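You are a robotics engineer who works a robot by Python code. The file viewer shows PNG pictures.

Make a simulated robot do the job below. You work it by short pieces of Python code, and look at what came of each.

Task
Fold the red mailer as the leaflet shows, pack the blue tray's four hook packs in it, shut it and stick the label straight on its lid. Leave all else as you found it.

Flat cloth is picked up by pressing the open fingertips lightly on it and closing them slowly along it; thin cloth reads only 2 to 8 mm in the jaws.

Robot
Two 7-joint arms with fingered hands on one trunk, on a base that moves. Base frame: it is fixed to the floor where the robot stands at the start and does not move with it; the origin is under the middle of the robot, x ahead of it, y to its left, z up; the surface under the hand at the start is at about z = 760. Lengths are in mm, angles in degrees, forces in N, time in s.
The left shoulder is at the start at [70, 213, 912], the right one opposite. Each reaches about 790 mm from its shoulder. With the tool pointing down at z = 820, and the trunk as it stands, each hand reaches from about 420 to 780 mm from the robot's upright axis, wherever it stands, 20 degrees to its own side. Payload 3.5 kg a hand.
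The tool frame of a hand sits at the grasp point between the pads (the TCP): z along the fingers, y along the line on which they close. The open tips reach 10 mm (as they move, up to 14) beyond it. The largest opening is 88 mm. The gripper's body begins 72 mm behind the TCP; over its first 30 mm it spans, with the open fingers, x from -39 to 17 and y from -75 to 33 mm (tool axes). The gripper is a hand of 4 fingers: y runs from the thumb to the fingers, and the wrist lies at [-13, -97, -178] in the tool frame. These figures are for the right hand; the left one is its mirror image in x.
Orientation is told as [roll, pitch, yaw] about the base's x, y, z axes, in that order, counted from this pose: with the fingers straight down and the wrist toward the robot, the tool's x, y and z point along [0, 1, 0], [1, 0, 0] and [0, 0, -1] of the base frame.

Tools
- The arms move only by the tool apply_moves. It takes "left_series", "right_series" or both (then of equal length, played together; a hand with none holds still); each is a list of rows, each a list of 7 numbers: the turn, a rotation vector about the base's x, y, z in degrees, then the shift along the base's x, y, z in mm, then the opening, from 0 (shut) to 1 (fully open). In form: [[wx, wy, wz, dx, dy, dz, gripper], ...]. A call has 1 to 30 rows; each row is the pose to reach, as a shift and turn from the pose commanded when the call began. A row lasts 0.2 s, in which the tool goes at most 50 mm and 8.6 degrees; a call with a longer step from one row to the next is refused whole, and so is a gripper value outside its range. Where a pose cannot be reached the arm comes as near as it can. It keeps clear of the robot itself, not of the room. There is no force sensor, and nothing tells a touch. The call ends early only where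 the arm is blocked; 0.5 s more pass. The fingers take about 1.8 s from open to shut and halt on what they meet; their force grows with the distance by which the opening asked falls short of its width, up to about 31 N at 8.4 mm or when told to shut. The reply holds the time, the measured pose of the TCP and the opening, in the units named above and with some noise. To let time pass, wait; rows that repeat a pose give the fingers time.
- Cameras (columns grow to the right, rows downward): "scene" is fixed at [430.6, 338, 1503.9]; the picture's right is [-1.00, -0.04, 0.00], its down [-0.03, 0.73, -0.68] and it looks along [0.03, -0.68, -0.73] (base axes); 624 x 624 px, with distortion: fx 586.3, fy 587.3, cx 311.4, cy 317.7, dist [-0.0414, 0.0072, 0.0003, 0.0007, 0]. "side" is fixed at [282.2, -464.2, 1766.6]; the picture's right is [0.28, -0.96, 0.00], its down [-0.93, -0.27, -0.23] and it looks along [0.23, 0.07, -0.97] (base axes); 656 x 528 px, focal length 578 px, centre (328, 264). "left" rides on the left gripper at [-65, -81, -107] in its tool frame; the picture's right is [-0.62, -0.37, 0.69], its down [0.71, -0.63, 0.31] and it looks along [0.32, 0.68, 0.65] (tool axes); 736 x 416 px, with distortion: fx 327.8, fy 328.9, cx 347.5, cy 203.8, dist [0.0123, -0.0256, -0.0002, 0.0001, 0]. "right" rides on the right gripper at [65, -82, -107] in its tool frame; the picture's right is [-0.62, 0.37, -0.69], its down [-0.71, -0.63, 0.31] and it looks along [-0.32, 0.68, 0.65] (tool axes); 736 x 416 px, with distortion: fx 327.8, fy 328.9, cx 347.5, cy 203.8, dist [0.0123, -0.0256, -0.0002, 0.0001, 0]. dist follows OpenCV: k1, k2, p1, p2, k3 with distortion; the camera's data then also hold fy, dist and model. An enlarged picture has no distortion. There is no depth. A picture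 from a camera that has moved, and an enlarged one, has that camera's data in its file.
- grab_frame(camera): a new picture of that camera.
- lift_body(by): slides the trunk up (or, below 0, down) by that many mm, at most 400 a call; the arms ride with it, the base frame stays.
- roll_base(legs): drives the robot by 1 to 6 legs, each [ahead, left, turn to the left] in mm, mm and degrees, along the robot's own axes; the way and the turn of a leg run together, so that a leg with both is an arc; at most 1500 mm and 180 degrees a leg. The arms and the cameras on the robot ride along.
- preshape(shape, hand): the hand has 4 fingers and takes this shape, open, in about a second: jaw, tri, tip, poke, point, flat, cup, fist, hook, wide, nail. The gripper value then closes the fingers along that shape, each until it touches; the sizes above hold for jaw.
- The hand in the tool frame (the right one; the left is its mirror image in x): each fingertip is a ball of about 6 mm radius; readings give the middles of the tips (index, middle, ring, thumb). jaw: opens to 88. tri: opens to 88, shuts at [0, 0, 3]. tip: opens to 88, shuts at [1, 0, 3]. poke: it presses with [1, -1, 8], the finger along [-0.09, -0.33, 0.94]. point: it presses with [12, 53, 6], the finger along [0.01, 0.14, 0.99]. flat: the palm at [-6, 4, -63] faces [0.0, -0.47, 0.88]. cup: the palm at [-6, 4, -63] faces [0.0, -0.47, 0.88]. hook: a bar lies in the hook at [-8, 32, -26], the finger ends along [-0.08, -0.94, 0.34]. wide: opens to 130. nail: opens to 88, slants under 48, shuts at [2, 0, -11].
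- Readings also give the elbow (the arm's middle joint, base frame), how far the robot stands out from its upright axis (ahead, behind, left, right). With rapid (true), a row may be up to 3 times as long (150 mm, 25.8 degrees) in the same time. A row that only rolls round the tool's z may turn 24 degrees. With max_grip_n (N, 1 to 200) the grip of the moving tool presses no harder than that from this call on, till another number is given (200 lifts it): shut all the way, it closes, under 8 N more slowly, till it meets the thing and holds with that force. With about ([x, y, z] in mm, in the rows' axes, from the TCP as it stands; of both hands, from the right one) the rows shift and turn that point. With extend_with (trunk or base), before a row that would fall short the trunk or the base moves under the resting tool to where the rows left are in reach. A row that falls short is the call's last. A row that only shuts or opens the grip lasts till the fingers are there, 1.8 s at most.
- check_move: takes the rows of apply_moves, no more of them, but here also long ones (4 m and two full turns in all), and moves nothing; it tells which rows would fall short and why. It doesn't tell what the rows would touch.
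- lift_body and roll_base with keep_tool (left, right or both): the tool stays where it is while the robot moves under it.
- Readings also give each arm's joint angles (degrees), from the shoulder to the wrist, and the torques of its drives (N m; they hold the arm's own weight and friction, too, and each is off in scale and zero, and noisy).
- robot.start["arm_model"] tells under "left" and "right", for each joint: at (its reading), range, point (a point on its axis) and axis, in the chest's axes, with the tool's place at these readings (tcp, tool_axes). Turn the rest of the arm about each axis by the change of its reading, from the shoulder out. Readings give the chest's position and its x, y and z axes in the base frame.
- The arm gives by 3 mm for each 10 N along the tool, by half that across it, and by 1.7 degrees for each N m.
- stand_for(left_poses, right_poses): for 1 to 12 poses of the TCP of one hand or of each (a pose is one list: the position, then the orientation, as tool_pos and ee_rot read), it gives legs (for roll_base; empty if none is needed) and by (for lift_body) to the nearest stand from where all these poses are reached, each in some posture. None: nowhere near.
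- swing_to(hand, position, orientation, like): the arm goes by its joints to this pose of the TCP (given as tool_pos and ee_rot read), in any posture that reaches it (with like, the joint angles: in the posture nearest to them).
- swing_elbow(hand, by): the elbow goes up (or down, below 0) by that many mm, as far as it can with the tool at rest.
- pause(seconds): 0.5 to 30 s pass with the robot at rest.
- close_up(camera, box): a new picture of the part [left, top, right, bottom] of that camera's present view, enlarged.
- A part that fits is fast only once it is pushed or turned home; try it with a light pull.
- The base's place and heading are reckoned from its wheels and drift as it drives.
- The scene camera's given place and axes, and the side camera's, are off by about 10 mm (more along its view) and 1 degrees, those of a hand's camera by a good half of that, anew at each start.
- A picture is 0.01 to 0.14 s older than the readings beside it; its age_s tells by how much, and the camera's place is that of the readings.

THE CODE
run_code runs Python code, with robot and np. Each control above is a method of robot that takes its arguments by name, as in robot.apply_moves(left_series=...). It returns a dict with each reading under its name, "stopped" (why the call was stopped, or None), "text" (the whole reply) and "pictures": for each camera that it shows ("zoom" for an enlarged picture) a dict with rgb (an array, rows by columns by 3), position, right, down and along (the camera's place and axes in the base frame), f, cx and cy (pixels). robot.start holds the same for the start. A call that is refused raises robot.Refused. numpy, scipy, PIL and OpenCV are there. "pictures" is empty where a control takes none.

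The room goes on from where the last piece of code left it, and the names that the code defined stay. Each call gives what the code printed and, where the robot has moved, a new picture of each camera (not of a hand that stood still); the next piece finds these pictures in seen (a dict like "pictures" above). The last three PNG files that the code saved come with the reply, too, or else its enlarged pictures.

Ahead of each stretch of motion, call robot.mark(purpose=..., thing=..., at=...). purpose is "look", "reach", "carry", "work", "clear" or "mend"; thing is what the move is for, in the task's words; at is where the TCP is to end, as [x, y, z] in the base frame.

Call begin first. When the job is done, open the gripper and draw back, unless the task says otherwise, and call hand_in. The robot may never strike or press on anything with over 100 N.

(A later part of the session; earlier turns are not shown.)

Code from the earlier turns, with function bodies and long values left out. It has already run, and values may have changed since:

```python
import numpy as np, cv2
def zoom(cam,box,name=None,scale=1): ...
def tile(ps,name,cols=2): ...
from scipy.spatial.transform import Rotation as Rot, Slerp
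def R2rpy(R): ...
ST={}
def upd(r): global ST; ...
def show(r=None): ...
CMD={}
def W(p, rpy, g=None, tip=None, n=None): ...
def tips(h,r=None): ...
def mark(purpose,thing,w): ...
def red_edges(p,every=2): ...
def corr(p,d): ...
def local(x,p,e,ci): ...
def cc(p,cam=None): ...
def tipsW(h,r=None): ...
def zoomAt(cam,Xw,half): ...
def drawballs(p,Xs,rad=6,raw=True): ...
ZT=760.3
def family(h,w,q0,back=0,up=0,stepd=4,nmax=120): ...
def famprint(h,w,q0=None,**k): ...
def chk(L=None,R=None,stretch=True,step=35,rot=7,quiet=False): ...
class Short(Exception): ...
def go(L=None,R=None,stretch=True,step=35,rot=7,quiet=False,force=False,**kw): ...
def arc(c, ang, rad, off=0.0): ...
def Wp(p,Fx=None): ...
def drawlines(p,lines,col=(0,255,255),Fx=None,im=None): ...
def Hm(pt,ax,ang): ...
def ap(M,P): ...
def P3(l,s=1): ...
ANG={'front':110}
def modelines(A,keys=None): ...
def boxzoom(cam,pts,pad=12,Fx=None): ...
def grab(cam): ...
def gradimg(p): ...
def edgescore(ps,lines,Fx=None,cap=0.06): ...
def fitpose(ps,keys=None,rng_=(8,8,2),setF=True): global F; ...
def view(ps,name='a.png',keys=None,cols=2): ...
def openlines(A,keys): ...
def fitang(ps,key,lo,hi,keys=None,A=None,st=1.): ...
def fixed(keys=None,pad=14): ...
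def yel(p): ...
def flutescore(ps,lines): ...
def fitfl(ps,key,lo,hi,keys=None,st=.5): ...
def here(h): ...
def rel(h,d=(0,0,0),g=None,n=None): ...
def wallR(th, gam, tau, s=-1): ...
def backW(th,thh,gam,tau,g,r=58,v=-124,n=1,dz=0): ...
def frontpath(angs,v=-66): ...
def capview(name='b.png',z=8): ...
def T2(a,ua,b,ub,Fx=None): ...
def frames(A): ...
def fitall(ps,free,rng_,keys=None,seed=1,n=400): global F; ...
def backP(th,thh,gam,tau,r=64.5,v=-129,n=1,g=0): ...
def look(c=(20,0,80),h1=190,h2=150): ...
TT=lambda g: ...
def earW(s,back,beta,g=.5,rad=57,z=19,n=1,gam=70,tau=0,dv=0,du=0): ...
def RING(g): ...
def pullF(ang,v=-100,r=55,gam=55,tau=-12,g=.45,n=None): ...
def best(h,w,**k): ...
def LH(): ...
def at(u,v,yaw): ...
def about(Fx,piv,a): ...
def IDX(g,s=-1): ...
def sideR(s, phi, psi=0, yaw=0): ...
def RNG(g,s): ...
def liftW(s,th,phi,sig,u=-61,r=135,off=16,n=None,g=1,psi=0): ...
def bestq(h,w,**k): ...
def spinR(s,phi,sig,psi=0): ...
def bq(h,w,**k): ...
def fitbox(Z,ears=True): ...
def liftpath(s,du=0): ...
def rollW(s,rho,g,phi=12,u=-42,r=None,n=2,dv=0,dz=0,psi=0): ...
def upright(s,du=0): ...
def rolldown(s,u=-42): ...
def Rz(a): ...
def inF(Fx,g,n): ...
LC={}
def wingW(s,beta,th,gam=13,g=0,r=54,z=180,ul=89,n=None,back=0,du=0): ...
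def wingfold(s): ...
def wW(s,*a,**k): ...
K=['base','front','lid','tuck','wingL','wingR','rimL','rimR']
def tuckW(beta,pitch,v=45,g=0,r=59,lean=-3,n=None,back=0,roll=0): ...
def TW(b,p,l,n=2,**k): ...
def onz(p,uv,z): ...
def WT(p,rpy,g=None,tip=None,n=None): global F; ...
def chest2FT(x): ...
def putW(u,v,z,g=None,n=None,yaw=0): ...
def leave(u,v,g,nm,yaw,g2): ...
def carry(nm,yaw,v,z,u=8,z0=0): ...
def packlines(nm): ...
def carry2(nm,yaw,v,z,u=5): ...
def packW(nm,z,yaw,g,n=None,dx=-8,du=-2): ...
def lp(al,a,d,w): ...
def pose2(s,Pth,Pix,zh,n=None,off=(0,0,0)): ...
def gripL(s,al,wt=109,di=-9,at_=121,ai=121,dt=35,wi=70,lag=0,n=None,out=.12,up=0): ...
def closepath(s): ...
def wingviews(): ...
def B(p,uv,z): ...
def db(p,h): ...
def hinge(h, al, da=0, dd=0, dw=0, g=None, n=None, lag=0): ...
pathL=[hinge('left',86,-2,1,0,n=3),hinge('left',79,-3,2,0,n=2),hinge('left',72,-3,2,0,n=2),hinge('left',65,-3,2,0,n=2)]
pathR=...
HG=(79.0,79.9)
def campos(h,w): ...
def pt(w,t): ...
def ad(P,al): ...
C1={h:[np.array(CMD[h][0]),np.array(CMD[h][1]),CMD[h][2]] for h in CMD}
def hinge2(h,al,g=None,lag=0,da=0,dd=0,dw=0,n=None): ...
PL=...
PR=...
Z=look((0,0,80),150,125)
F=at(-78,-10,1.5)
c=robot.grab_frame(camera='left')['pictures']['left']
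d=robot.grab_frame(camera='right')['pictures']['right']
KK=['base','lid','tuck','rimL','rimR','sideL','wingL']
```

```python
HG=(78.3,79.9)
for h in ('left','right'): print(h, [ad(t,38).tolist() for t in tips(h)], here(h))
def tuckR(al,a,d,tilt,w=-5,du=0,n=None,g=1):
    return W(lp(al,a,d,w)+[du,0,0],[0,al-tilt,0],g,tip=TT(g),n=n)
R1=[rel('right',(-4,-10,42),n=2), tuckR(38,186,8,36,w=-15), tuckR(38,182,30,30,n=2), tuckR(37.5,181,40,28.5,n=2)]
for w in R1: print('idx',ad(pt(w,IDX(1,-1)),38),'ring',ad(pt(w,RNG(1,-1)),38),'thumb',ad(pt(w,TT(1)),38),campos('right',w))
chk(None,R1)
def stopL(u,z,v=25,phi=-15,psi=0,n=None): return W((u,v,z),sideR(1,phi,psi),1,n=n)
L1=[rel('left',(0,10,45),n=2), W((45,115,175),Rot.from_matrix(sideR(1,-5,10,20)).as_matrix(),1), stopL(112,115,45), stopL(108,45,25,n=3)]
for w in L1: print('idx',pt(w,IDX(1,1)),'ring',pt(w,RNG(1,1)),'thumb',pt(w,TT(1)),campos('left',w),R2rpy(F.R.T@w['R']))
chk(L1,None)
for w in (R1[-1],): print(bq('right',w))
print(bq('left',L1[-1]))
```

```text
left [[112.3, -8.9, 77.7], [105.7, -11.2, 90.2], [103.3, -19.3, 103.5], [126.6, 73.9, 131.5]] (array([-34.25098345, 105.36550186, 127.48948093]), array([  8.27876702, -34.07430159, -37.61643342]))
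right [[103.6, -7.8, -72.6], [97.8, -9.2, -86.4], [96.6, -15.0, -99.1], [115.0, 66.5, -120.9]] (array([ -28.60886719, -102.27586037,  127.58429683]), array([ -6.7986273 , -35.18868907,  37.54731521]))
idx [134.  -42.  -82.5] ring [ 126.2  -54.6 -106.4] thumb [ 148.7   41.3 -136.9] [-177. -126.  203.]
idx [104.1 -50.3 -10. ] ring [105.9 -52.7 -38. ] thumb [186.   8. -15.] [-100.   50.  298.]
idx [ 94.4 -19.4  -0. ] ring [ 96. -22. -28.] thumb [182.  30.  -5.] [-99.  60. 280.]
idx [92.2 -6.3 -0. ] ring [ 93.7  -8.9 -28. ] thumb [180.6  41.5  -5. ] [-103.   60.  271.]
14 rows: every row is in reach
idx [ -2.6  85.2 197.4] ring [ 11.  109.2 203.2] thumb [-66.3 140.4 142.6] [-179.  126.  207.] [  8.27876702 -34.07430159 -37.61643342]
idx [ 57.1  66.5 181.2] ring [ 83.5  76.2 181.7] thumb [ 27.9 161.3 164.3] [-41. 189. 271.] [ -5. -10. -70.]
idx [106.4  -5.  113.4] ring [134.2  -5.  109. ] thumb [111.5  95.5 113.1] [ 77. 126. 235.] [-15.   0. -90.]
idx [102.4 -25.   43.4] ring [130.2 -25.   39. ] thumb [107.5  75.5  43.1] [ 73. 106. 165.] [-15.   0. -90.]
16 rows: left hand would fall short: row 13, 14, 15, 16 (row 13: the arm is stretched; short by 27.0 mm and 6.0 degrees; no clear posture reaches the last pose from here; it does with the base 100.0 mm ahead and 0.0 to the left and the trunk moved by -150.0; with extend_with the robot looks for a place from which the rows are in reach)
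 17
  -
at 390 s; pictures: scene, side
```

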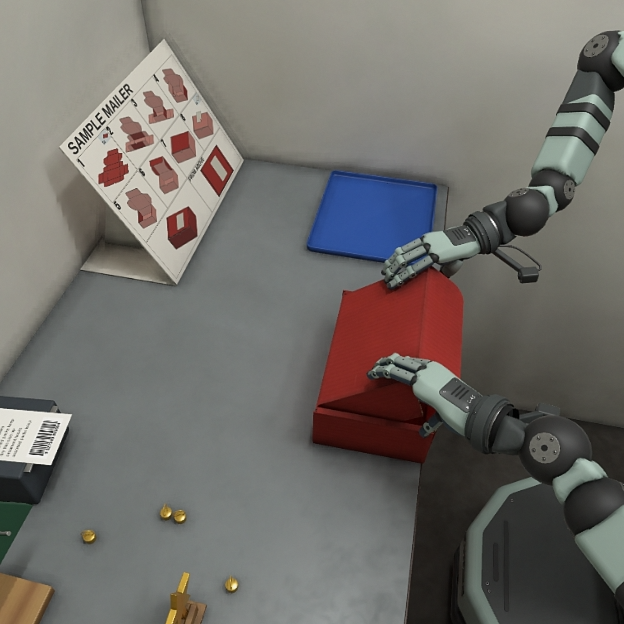

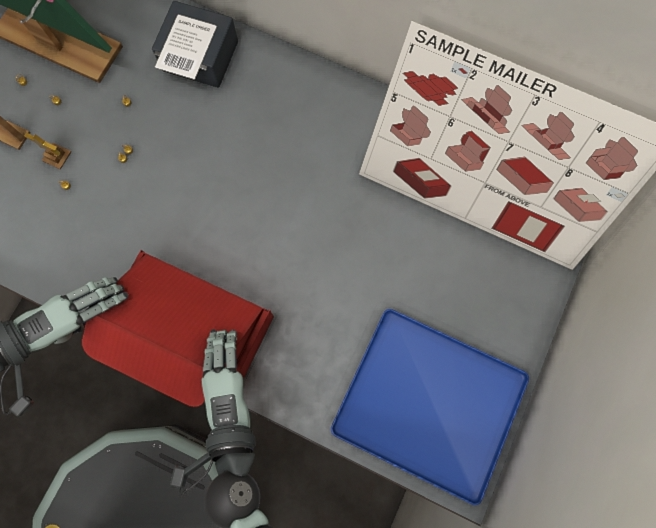

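```python
Lc=np.mean([LC[k] for k in LC],0)
a=zoomAt('scene',Lc,55); b=zoomAt('side',Lc,50)
c=zoom('side',[480,130,640,258]); d=zoom('side',[548,172,636,243])
tile([a,b,c,d],'a.png')
e=zoom('scene',[150,90,250,190]); f=zoom('scene',[180,95,232,147])
tile([e,f],'b.png')
```

```text
at 390 s; pictures: a.png, b.png
```

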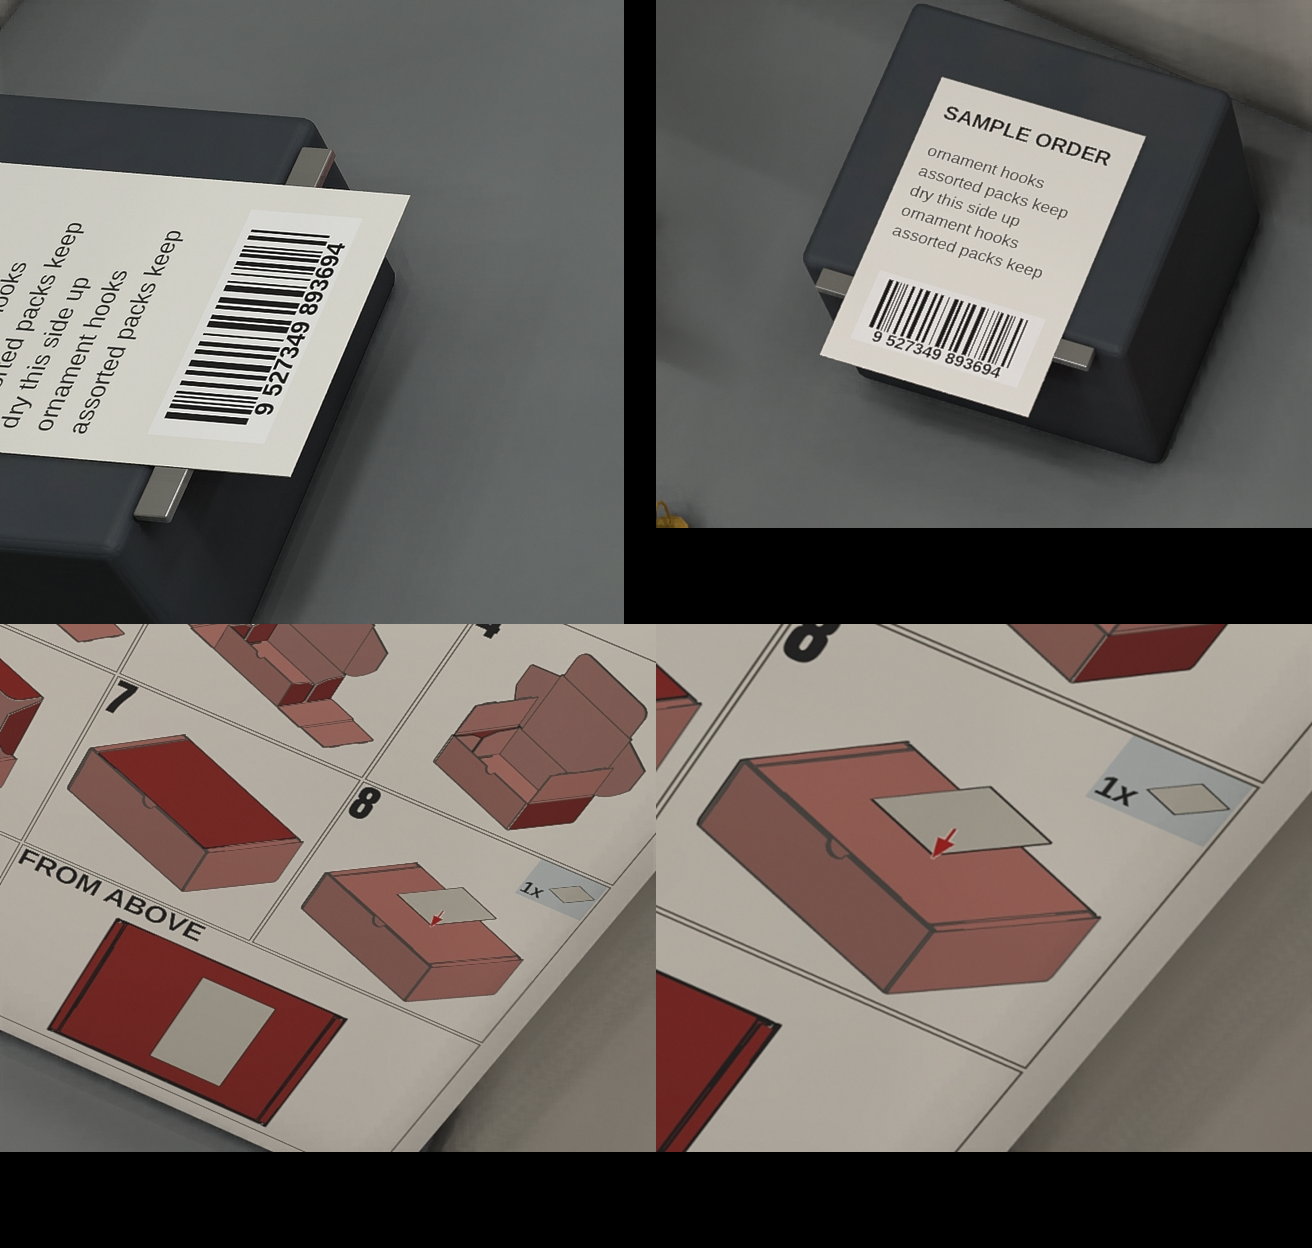

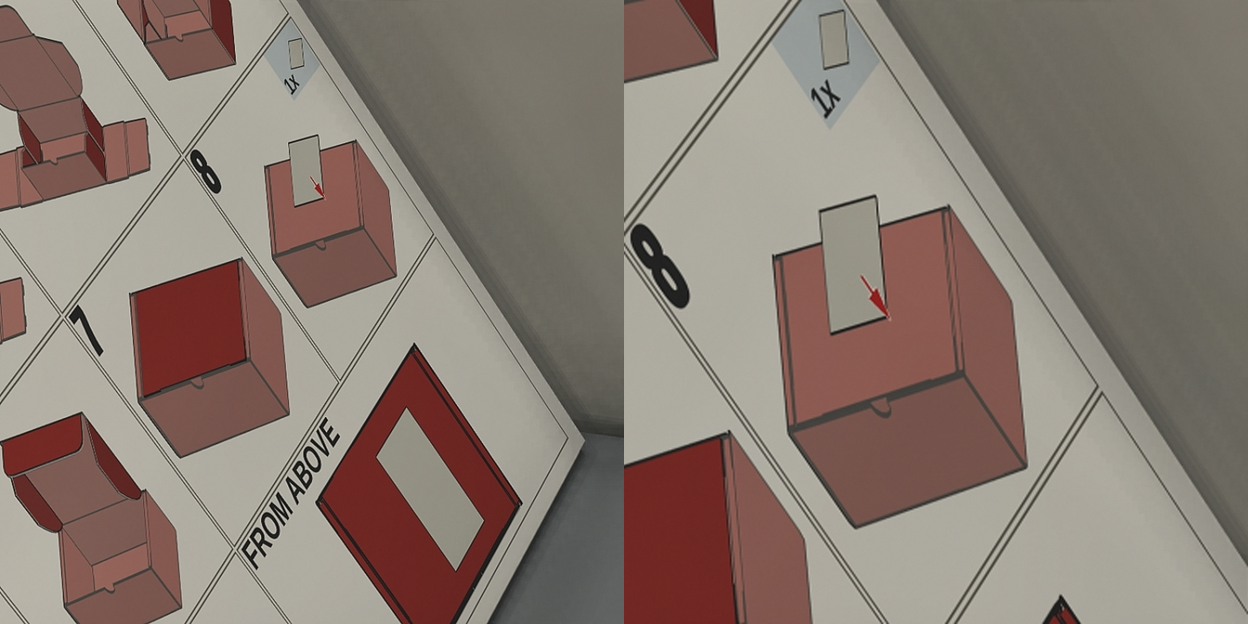

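```python
def bb(h,w,**k):
    b=best(h,w,**k); return '  -' if b is None else '%3d'%b
ups=(0,-80,-140,-200,-260)
print('backstop')
for phi,psi in ((-15,0),(-8,0),(-8,20),(-8,35),(0,20),(0,35)):
    print(phi,psi,[bq('left',stopL(104,45,25,phi,psi),up=u) for u in ups])
print('tuck')
for w in (tuckR(38,181,40,28.5),tuckR(32,143,42,45,du=12),tuckR(19,143,42,42,du=12),W((-60,0,90),[0,-10,0],1,tip=IDX(1,-1))):
    print([bq('right',w,up=u) for u in ups])
print('label pick')
for back in (0,-60,-120,-180):
    print(back,[[bq('left',WT((324,221,72),[0,p,7.5],.2),up=u,back=back) for u in ups] for p in (-60,-45)])
print('cap')
for back in (0,-60,-120,-180):
    print(back,[[bq('left',WT(p,[0,-10,-20],.3),up=u,back=back) for u in ups] for p in ((146,255,8),(186,203,8))])
```

```text
backstop
-15 0 ['  -', '  -', '  -', '  -', '  -']
-8 0 ['  -', '  -', '  -', ' 19', ' 19']
-8 20 ['  -', '  -', '  -', ' 27', ' 31']
-8 35 ['  -', '  -', '  -', ' 20', ' 31']
0 20 ['  -', ' 26', ' 35', ' 38', ' 39']
0 35 ['  -', '  -', ' 32', ' 42', ' 44']
tuck
[' 18', ' 22', ' 26', ' 23', ' 19']
['  7', ' 15', ' 21', ' 26', ' 22']
['  4', '  9', ' 14', ' 16', ' 11']
['  4', '  2', '  9', '  3', '  8']
label pick
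0 [['  -', '  -', '  -', '  -', '  -'], ['  -', '  -', '  -', '  -', '  -']]
-60 [['  -', '  -', '  -', '  -', ' 24'], ['  -', '  -', '  -', '  -', ' 23']]
-120 [['  -', ' 18', ' 38', ' 47', ' 51'], ['  -', ' 36', ' 47', ' 51', ' 53']]
-180 [[' 26', ' 41', ' 44', ' 48', ' 54'], [' 42', ' 53', ' 58', ' 60', ' 57']]
cap
0 [['  -', ' 24', ' 40', ' 46', ' 48'], ['  -', '  -', '  -', '  9', ' 22']]
-60 [[' 43', ' 60', ' 62', ' 62', ' 55'], ['  -', ' 44', ' 52', ' 51', ' 51']]
-120 [[' 66', ' 61', ' 55', ' 50', ' 49'], [' 55', ' 61', ' 61', ' 60', ' 54']]
-180 [[' 57', ' 45', ' 39', ' 35', ' 33'], [' 65', ' 53', ' 47', ' 43', ' 42']]
at 390 s; pictures: none, as the robot has not moved
```

```python
R1=[rel('right',(-2,-10,40),n=2), tuckR(38,186,8,36,w=-15), tuckR(38,183,30,30,n=2), tuckR(37.5,181.5,40,28.5,n=2)]
mark('reach','tuck flap of the lid',R1[-1])
go(None,R1)
for h in ('left','right'): print(h, [ad(t,38).tolist() for t in tips(h)])
Z=look((0,0,80),150,125)
d=robot.grab_frame(camera='right')['pictures']['right']; d['cam']='right'
c=robot.grab_frame(camera='left')['pictures']['left']; c['cam']='left'
view(Z+[c,d],'a.png',keys=K)
```

```text
left F [-35.8 108.8 128.2] [  7.9 -34.1 -37.5] w 82.0 jaw q [35.5, 54.6, 98.1, 121.9, -24.9, 31.6, -138.9]
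right F [-39.6  -4.3 149.1] [ 0.2  9.  -0. ] w 86.3 jaw q [100.0, 11.8, 69.5, 104.1, 70.0, 23.1, 0.9]
t 394.1 stopped None
err {'right': ([0.3, 0.7, -3.6], 0.2)}
left [[110.7, -3.6, 80.4], [104.8, -12.9, 90.1], [102.6, -21.3, 103.2], [128.1, 74.7, 133.7]]
right [[91.4, -3.7, 0.7], [90.1, -3.3, -12.4], [91.7, -6.1, -27.1], [179.1, 42.9, -3.5]]
at 394 s; pictures: scene, right, left, side, a.png
```

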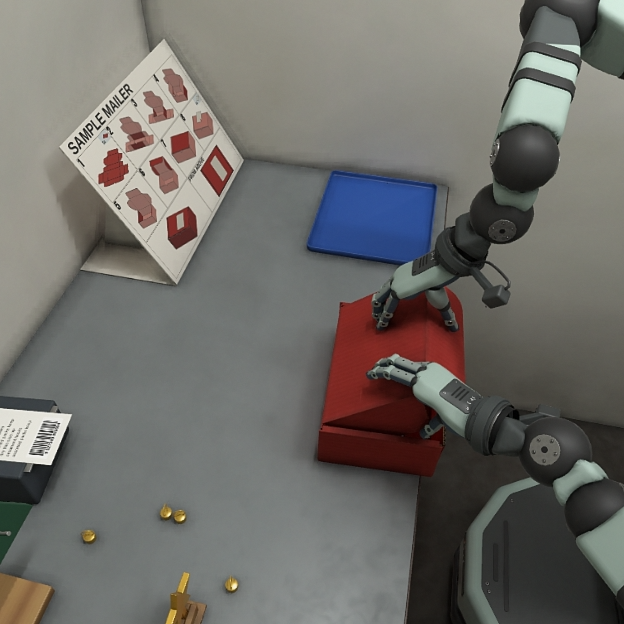

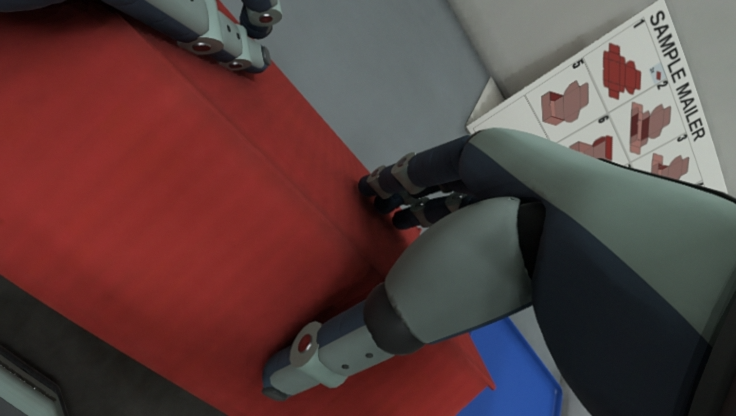

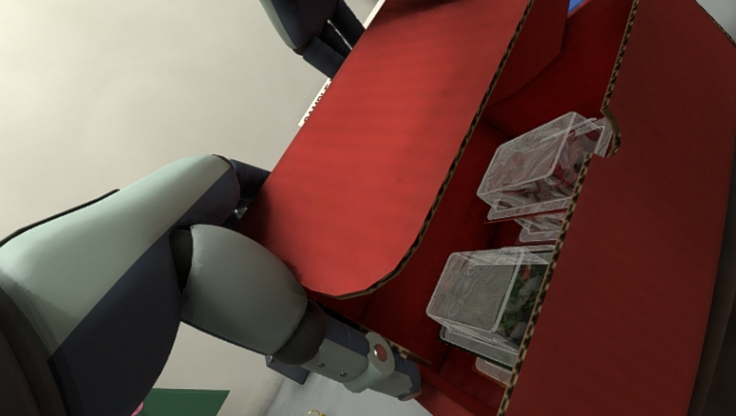

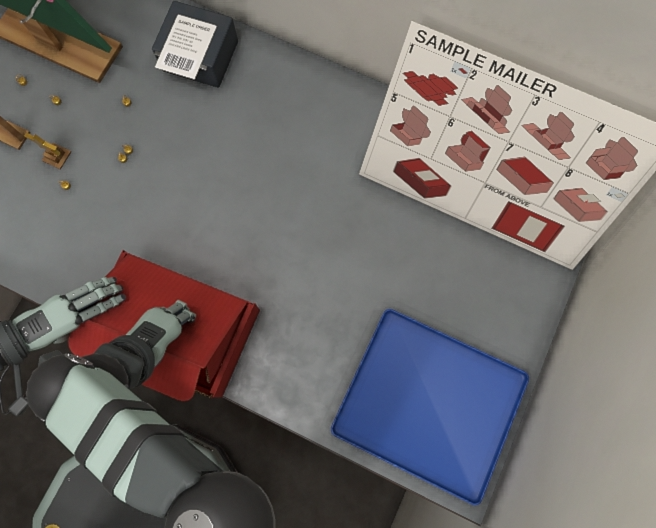

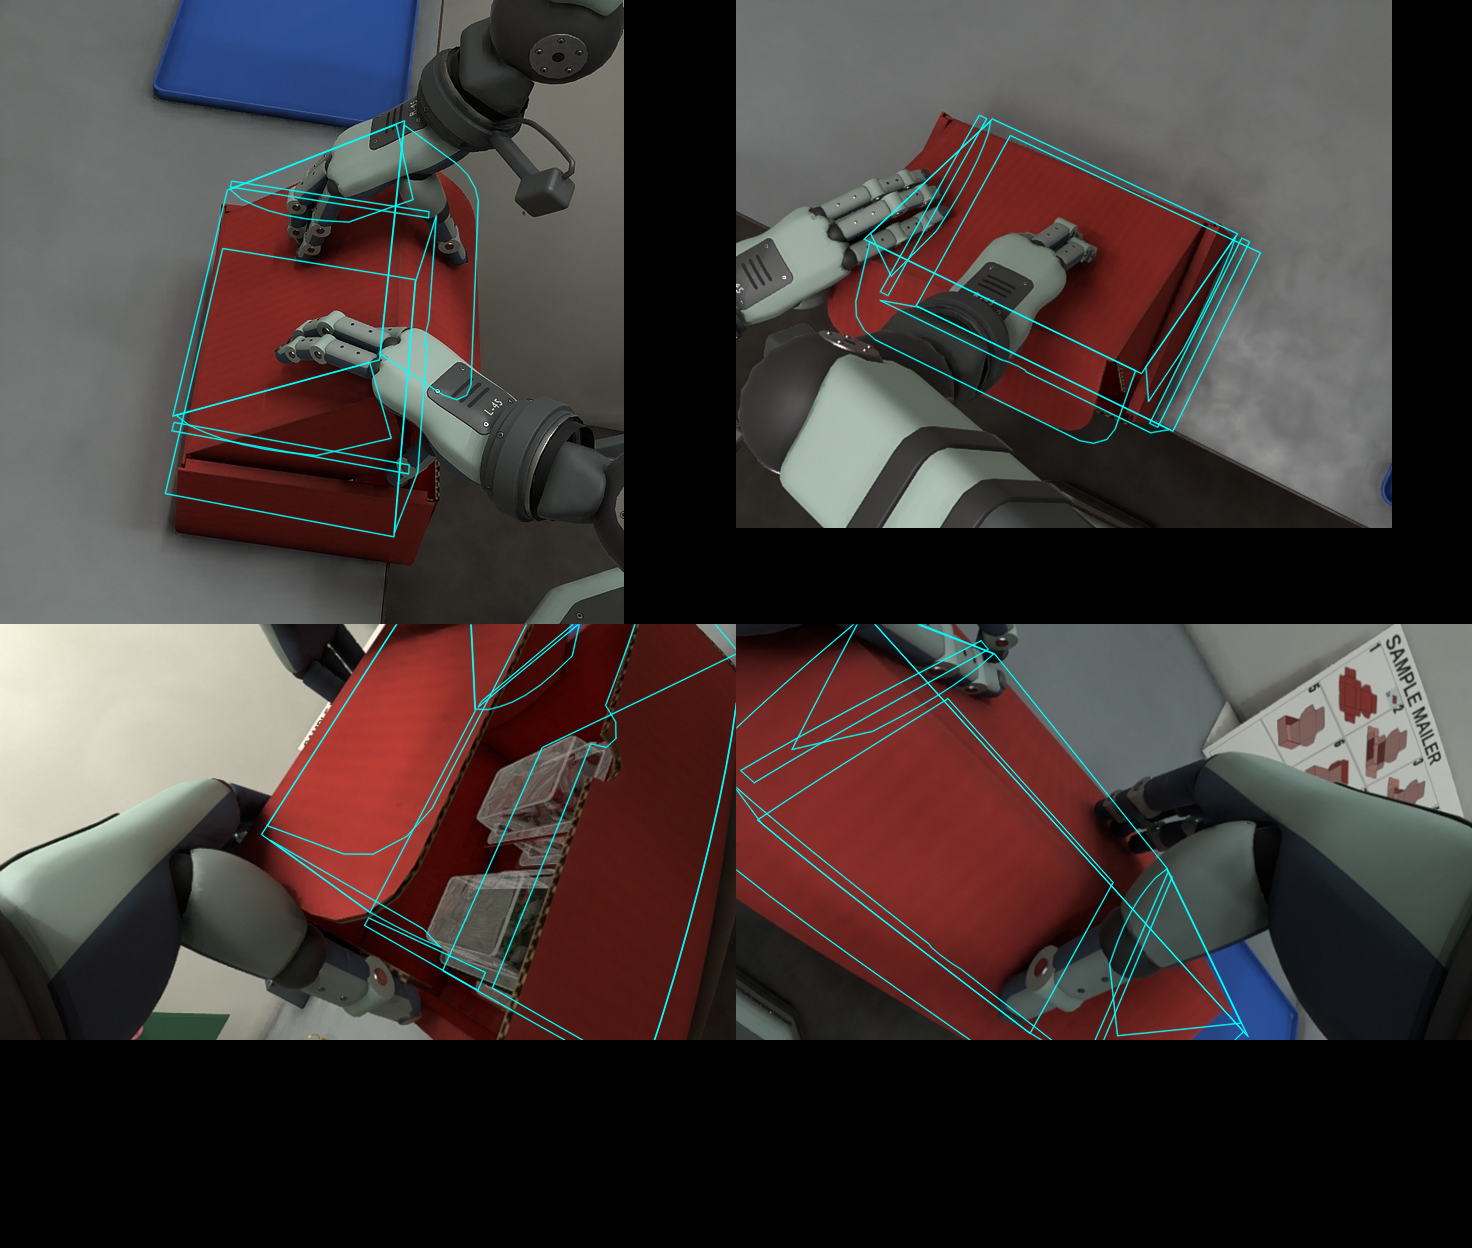

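```python
F=at(-90,15,4); ANG['lid']=53
a=boxzoom('scene',[(-90,125,0),(90,125,0),(-90,110,85),(90,110,85)],pad=10)
b=boxzoom('side',[(-90,-125,85),(90,-125,85),(90,125,85),(-90,-125,0),(90,-125,0)],pad=6)
fitall(Z,['u','v','yaw','lid','tuck'],[6,6,3,4,5],keys=KK,n=400)
view(Z+[c,d],'a.png',keys=K+['sideL'])
view([a,b],'b.png',keys=K+['sideL'])
tile([a,b],'c.png')
```

```text
{'lid': np.float64(51.3), 'tuck': np.float64(66.1)} score 1255 table frame [-81.8  11.5] 3.75
at 394 s; pictures: a.png, b.png, c.png
```

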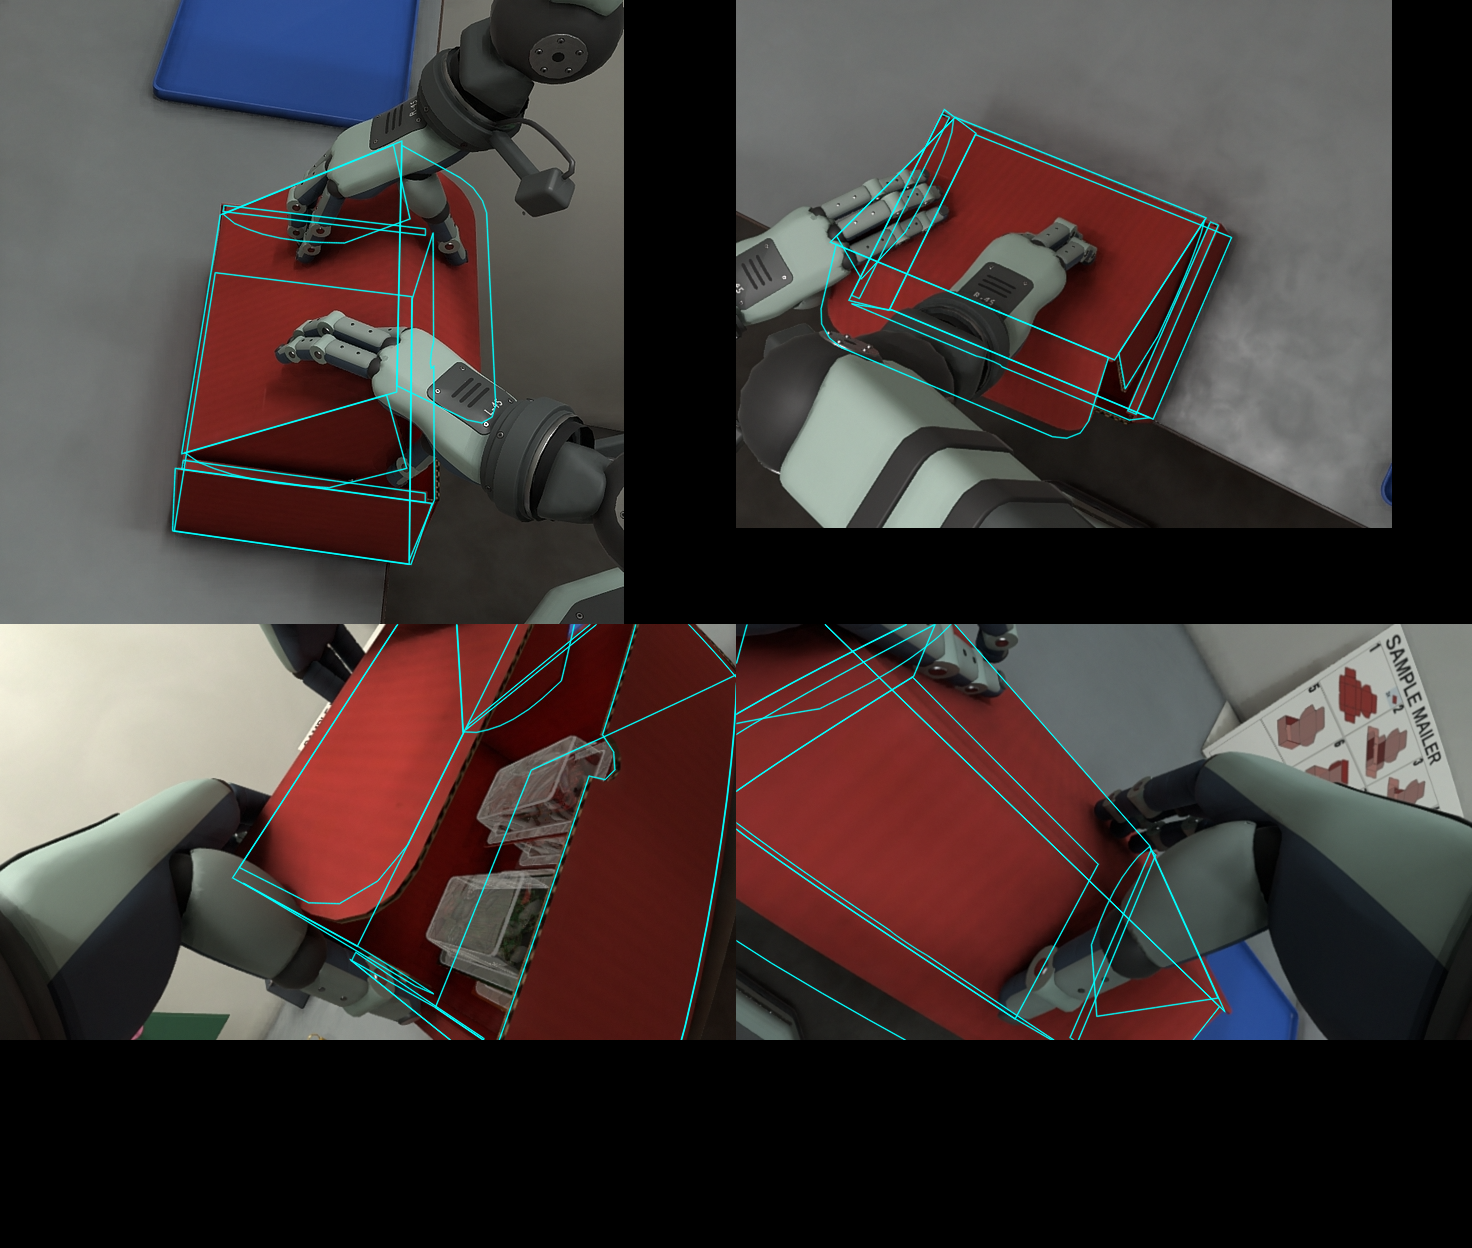

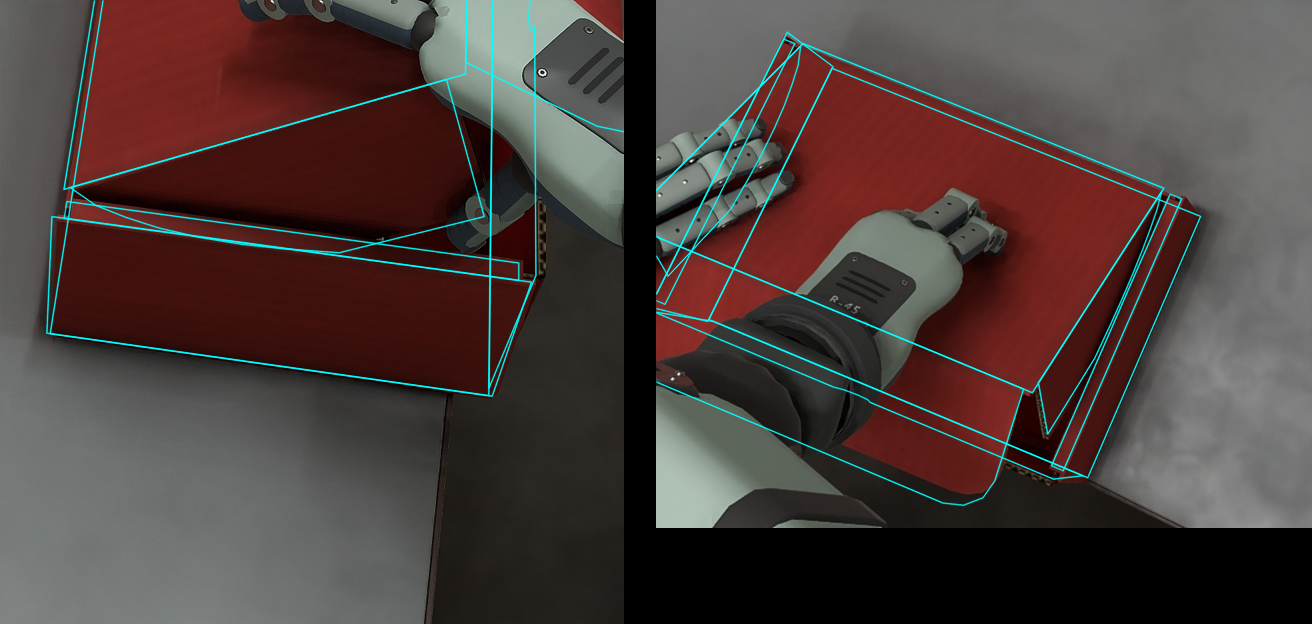

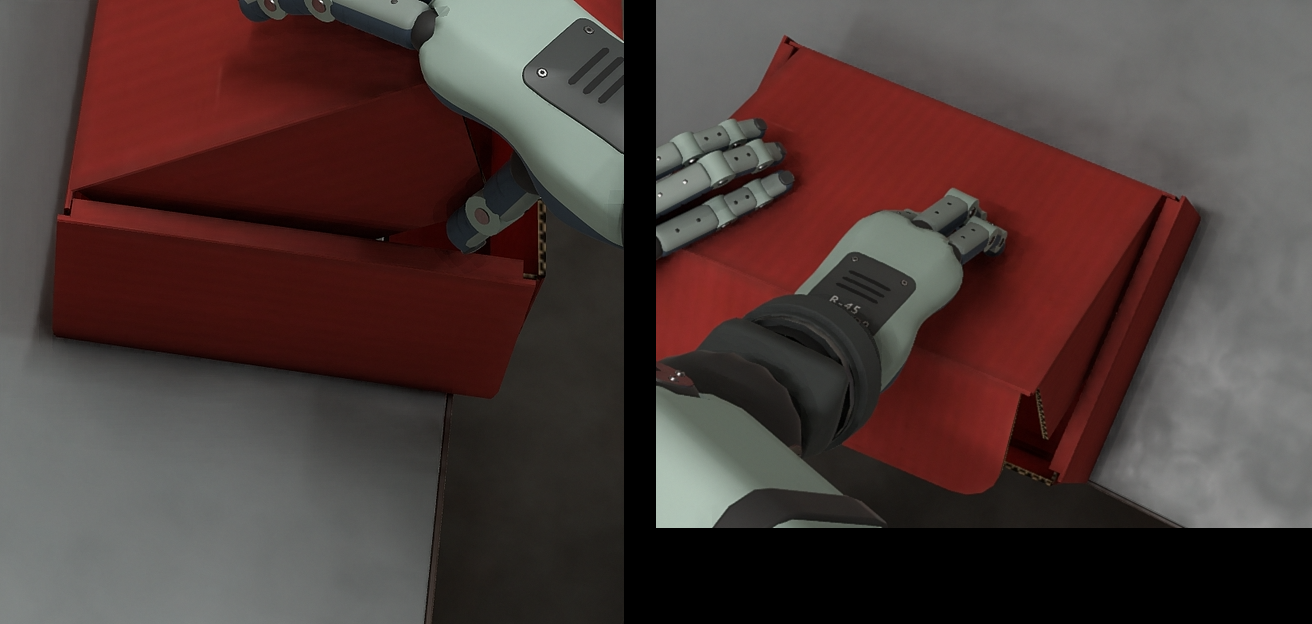

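```python
F=at(-83.3,11.7,4.0); ANG['lid']=52; ANG['tuck']=79
for h in ('left','right'): print(h, [ad(t,37).tolist() for t in tips(h)])
FB=at(-56,8,0)   # where the box is to end, against the backstop
def stopT(u,z,v=15,phi=-10,psi=18,n=None):
    global F
    F_=F; F=FB; w=stopL(u,z,v,phi,psi,n); F=F_; return w
L1=[rel('left',(0,26,12),n=2), rel('left',(8,42,55),n=2), W((40,135,185),sideR(1,8,22,25),1), stopT(78,150,65,2,20)]
for w in L1: print('idx',pt(w,IDX(1,1)),'ring',pt(w,RNG(1,1)),'thumb',pt(w,TT(1)),campos('left',w))
print(chk(L1,None))
for phi,psi in ((-10,18),(-12,20),(-6,18)):
  for up in (-200,-230,-260):
    print(phi,psi,up,bq('left',stopT(95,40,15,phi,psi),up=up),bq('left',stopT(95,40,30,phi,psi),up=up),bq('left',L1[-1],up=up))
```

```text
left [[102.7, -11.5, 57.1], [96.2, -21.0, 66.2], [93.2, -29.8, 78.8], [118.8, 64.5, 114.0]]
right [[87.2, -8.4, -23.4], [86.6, -7.5, -36.5], [88.8, -9.8, -51.2], [175.8, 36.7, -21.7]]
idx [  7.1  77.7 164.4] ring [ 22.  100.9 170.2] thumb [-53.3 136.6 109.6] [-167.  129.  174.]
idx [ 15.1  93.7 207.4] ring [ 30.  116.9 213.2] thumb [-45.3 152.6 152.6] [-159.  145.  217.]
idx [ 56.1  89.8 200.3] ring [ 79.7 103.7 206.7] thumb [ 20.8 176.9 164.2] [-79. 202. 245.]
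idx [101.1   6.2 164.1] ring [129.    5.6 167.9] thumb [112.7 100.5 130.8] [ 49. 170. 221.]
13 rows: every row is in reach
True
-10 18 -200   -   -  47
-10 18 -230   -   -  46
-10 18 -260   -   -  45
-12 20 -200   -   -  47
-12 20 -230   -   -  46
-12 20 -260   -   -  45
-6 18 -200  13  17  47
-6 18 -230  20  22  46
-6 18 -260  22  24  45
at 394 s; pictures: scene, side
```

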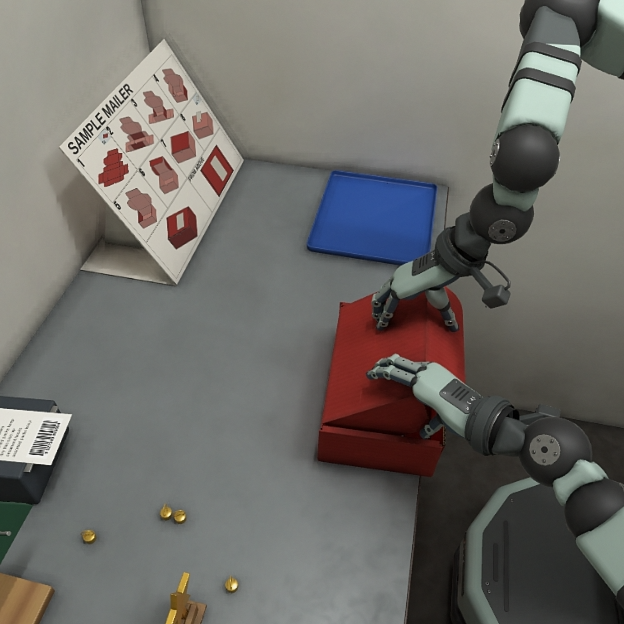

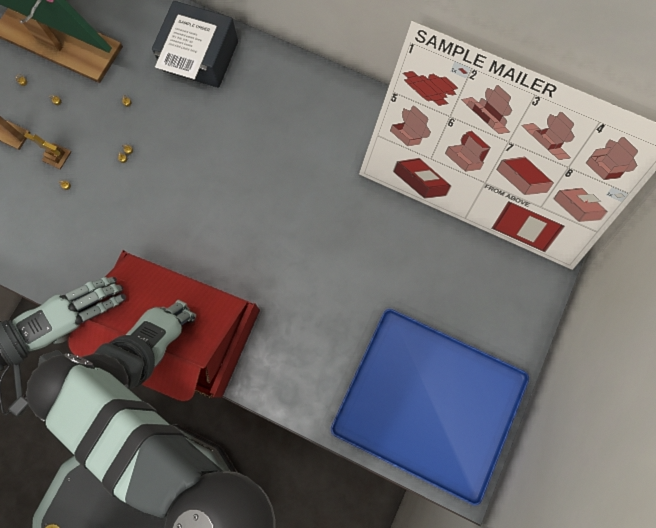

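```python
FB=at(-62,8,0)
L1[-1]=stopT(84,140,55,0,20)
mark('reach','back wall of the red mailer (backstop)',stopT(95,40,8,-7,18))
go(L1,None)
r=upd(robot.lift_body(by=-235,keep_tool='both')); print(r['stopped'],[l for l in r['text'].split('\n') if l.split(':')[0] not in robot.start]); show()
for h in CMD: print(h,'off',(F.R.T@(np.array(ST[h+'_tool_pos'])-CMD[h][0])).round(1))
print(ST['chest position'])
Z=look((0,0,80),150,125)
view(Z,'a.png',keys=K)
```

```text
left F [107.1  43.8 140. ] [ -0.3 -19.8 -93.7] w 82.0 jaw q [80.9, 13.3, 75.4, 31.6, 37.5, -59.3, -136.0]
right F [-35.  -25.8 150.8] [ 0.2  9.  -3.5] w 87.8 jaw q [100.2, 11.8, 69.7, 104.5, 70.3, 23.0, 1.3]
t 398.0 stopped None
err {'left': ([-1.5, -0.1, 0.0], 0.4)}
None []
left F [105.1  44.3 139.4] [ -0.3 -19.9 -93.7] w 82.0 jaw q [107.3, 16.9, 77.5, 40.5, 54.1, -64.6, -126.9]
right F [-33.9 -25.  150.4] [ 0.2  9.  -3.5] w 87.4 jaw q [128.9, 13.5, 83.4, 98.6, 84.0, -9.8, -5.4]
t 402.0 stopped None
left off [-3.5  0.5 -0.6]
right off [ 1.1  1.2 -2.3]
[-159.5, -103.7, 968.8]
at 402 s; pictures: scene, left, side, a.png
```

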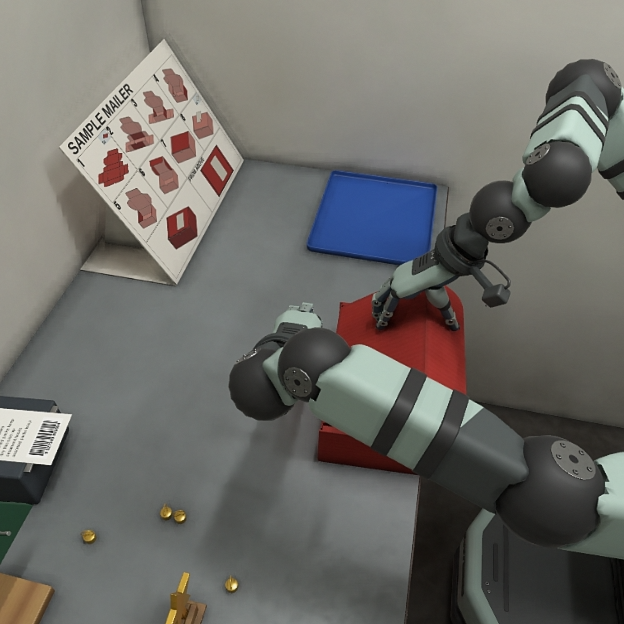

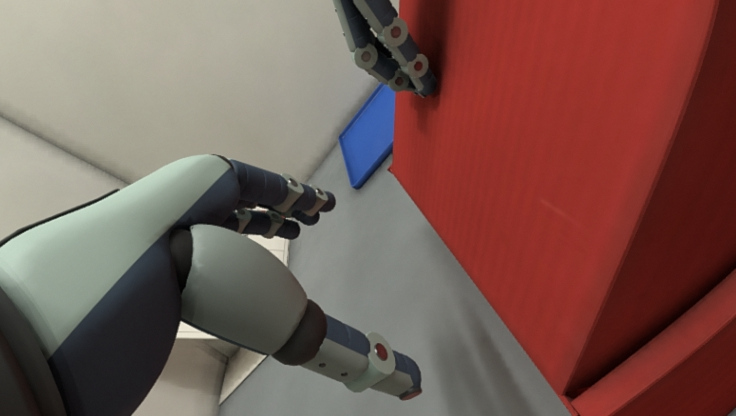

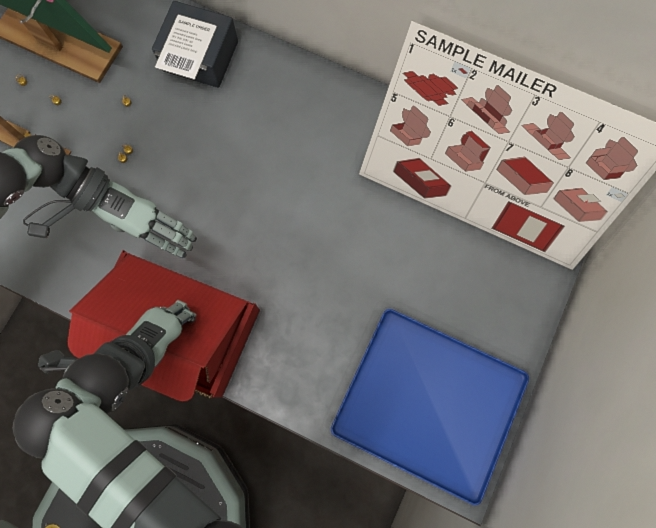

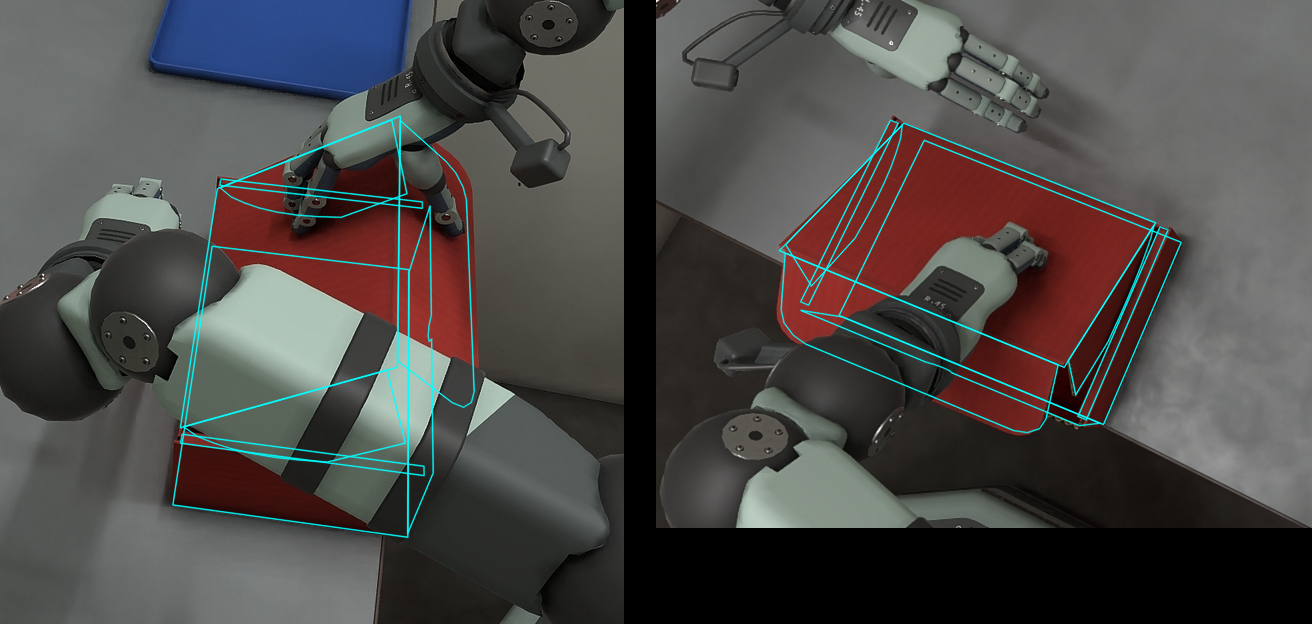

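```python
FB=at(-62,10,0); Fold=F; F=FB
LB=[stopL(96,85,38,-4,19,n=2), stopL(95,42,32,-7,18,n=2)]
for w in LB: print('idx',pt(w,IDX(1,1)),'ring',pt(w,RNG(1,1)),'thumb',pt(w,TT(1)),campos('left',w))
print('now',[ad(t,37).tolist() for t in tips('right')])
RB=[tuckR(37,168,40,30,w=-25,n=4),tuckR(36,155,42,37,w=-25,n=3),tuckR(35,143,42,44,w=-25,n=3)]
for w,al in zip(RB,(37,36,35)): print('idx',ad(pt(w,IDX(1,-1)),al),'thumb',ad(pt(w,TT(1)),al),campos('right',w))
RC=[tuckR(al,143,42,44,w=-25,n=2) for al in (29,24,19)]
print(chk(LB,[rel('right',n=4)]+RB+RC,stretch=False))
```

```text
idx [ 90.8 -10.1  98.8] ring [118.9  -9.8  99.8] thumb [95.9 85.1 66.7] [ 39. 151. 164.]
idx [ 89.7 -16.3  55.2] ring [117.8 -16.4  54.8] thumb [94.8 79.4 24.5] [ 44. 144. 126.]
now [[103.1, 2.0, -20.1], [101.9, 1.9, -34.1], [103.2, -0.6, -47.9], [192.1, 47.7, -25.8]]
idx [ 80.4  -9.4 -20. ] thumb [168.   39.9 -25. ] [-97.  40. 261.]
idx [ 74.2 -17.7 -20. ] thumb [155.  42. -25.] [-104.   40.  245.]
idx [ 70.  -27.1 -20. ] thumb [143.  42. -25.] [-110.   40.  230.]
20 rows: every row is in reach
True
at 402 s; pictures: scene, side
```

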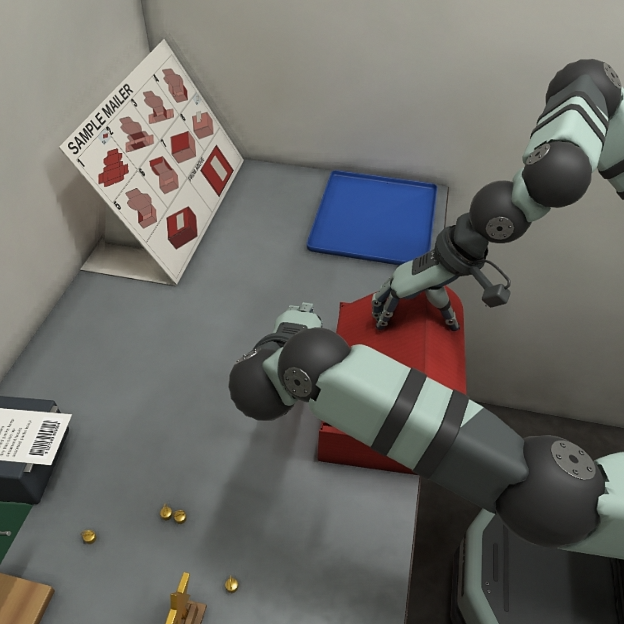

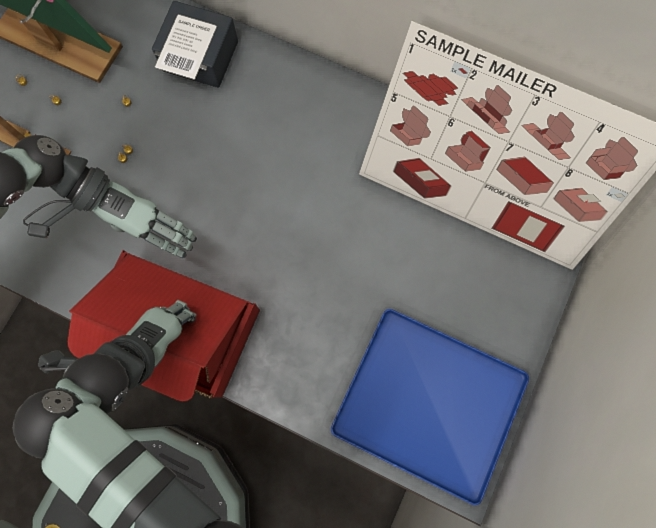

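```python
mark('reach','back wall of the red mailer (backstop)',LB[-1])
go(LB,None,quiet=True)
mark('work','tuck flap of the lid',RB[-1])
go(None,RB)
for h in ('left','right'): print(h, tips(h).round(1).tolist())
print([ad(t,35).tolist() for t in tips('right')])
ANG['lid']=54; ANG['tuck']=104
Z=look((0,0,80),150,125)
d=robot.grab_frame(camera='right')['pictures']['right']; d['cam']='right'
c=robot.grab_frame(camera='left')['pictures']['left']; c['cam']='left'
view(Z+[c,d],'a.png',keys=K); tile(Z+[c,d],'b.png')
```

```text
left F [93.4 31.6 40.5] [ -7.2 -18.3 -89.9] w 83.4 jaw q [95.2, 4.1, 61.4, 20.8, 32.6, -79.4, -114.5]
right F [-16.  -23.8 135.4] [ 0.2 -8.5  0. ] w 81.1 jaw q [137.5, 10.3, 66.5, 109.0, 67.0, 5.7, 7.1]
t 406.3 stopped None
err {'right': ([-2.6, 1.2, -2.0], 0.5)}
left [[87.7, -16.9, 55.3], [101.8, -17.4, 52.1], [117.4, -17.6, 54.0], [92.9, 78.6, 23.7]]
right [[32.9, -18.8, 140.3], [34.0, -32.8, 140.0], [33.5, -46.6, 142.7], [-64.1, -24.2, 127.2]]
[[71.8, -23.5, -18.8], [70.8, -23.8, -32.8], [72.7, -25.8, -46.6], [143.8, 42.9, -24.2]]
at 408 s; pictures: scene, right, left, side, a.png, b.png
```

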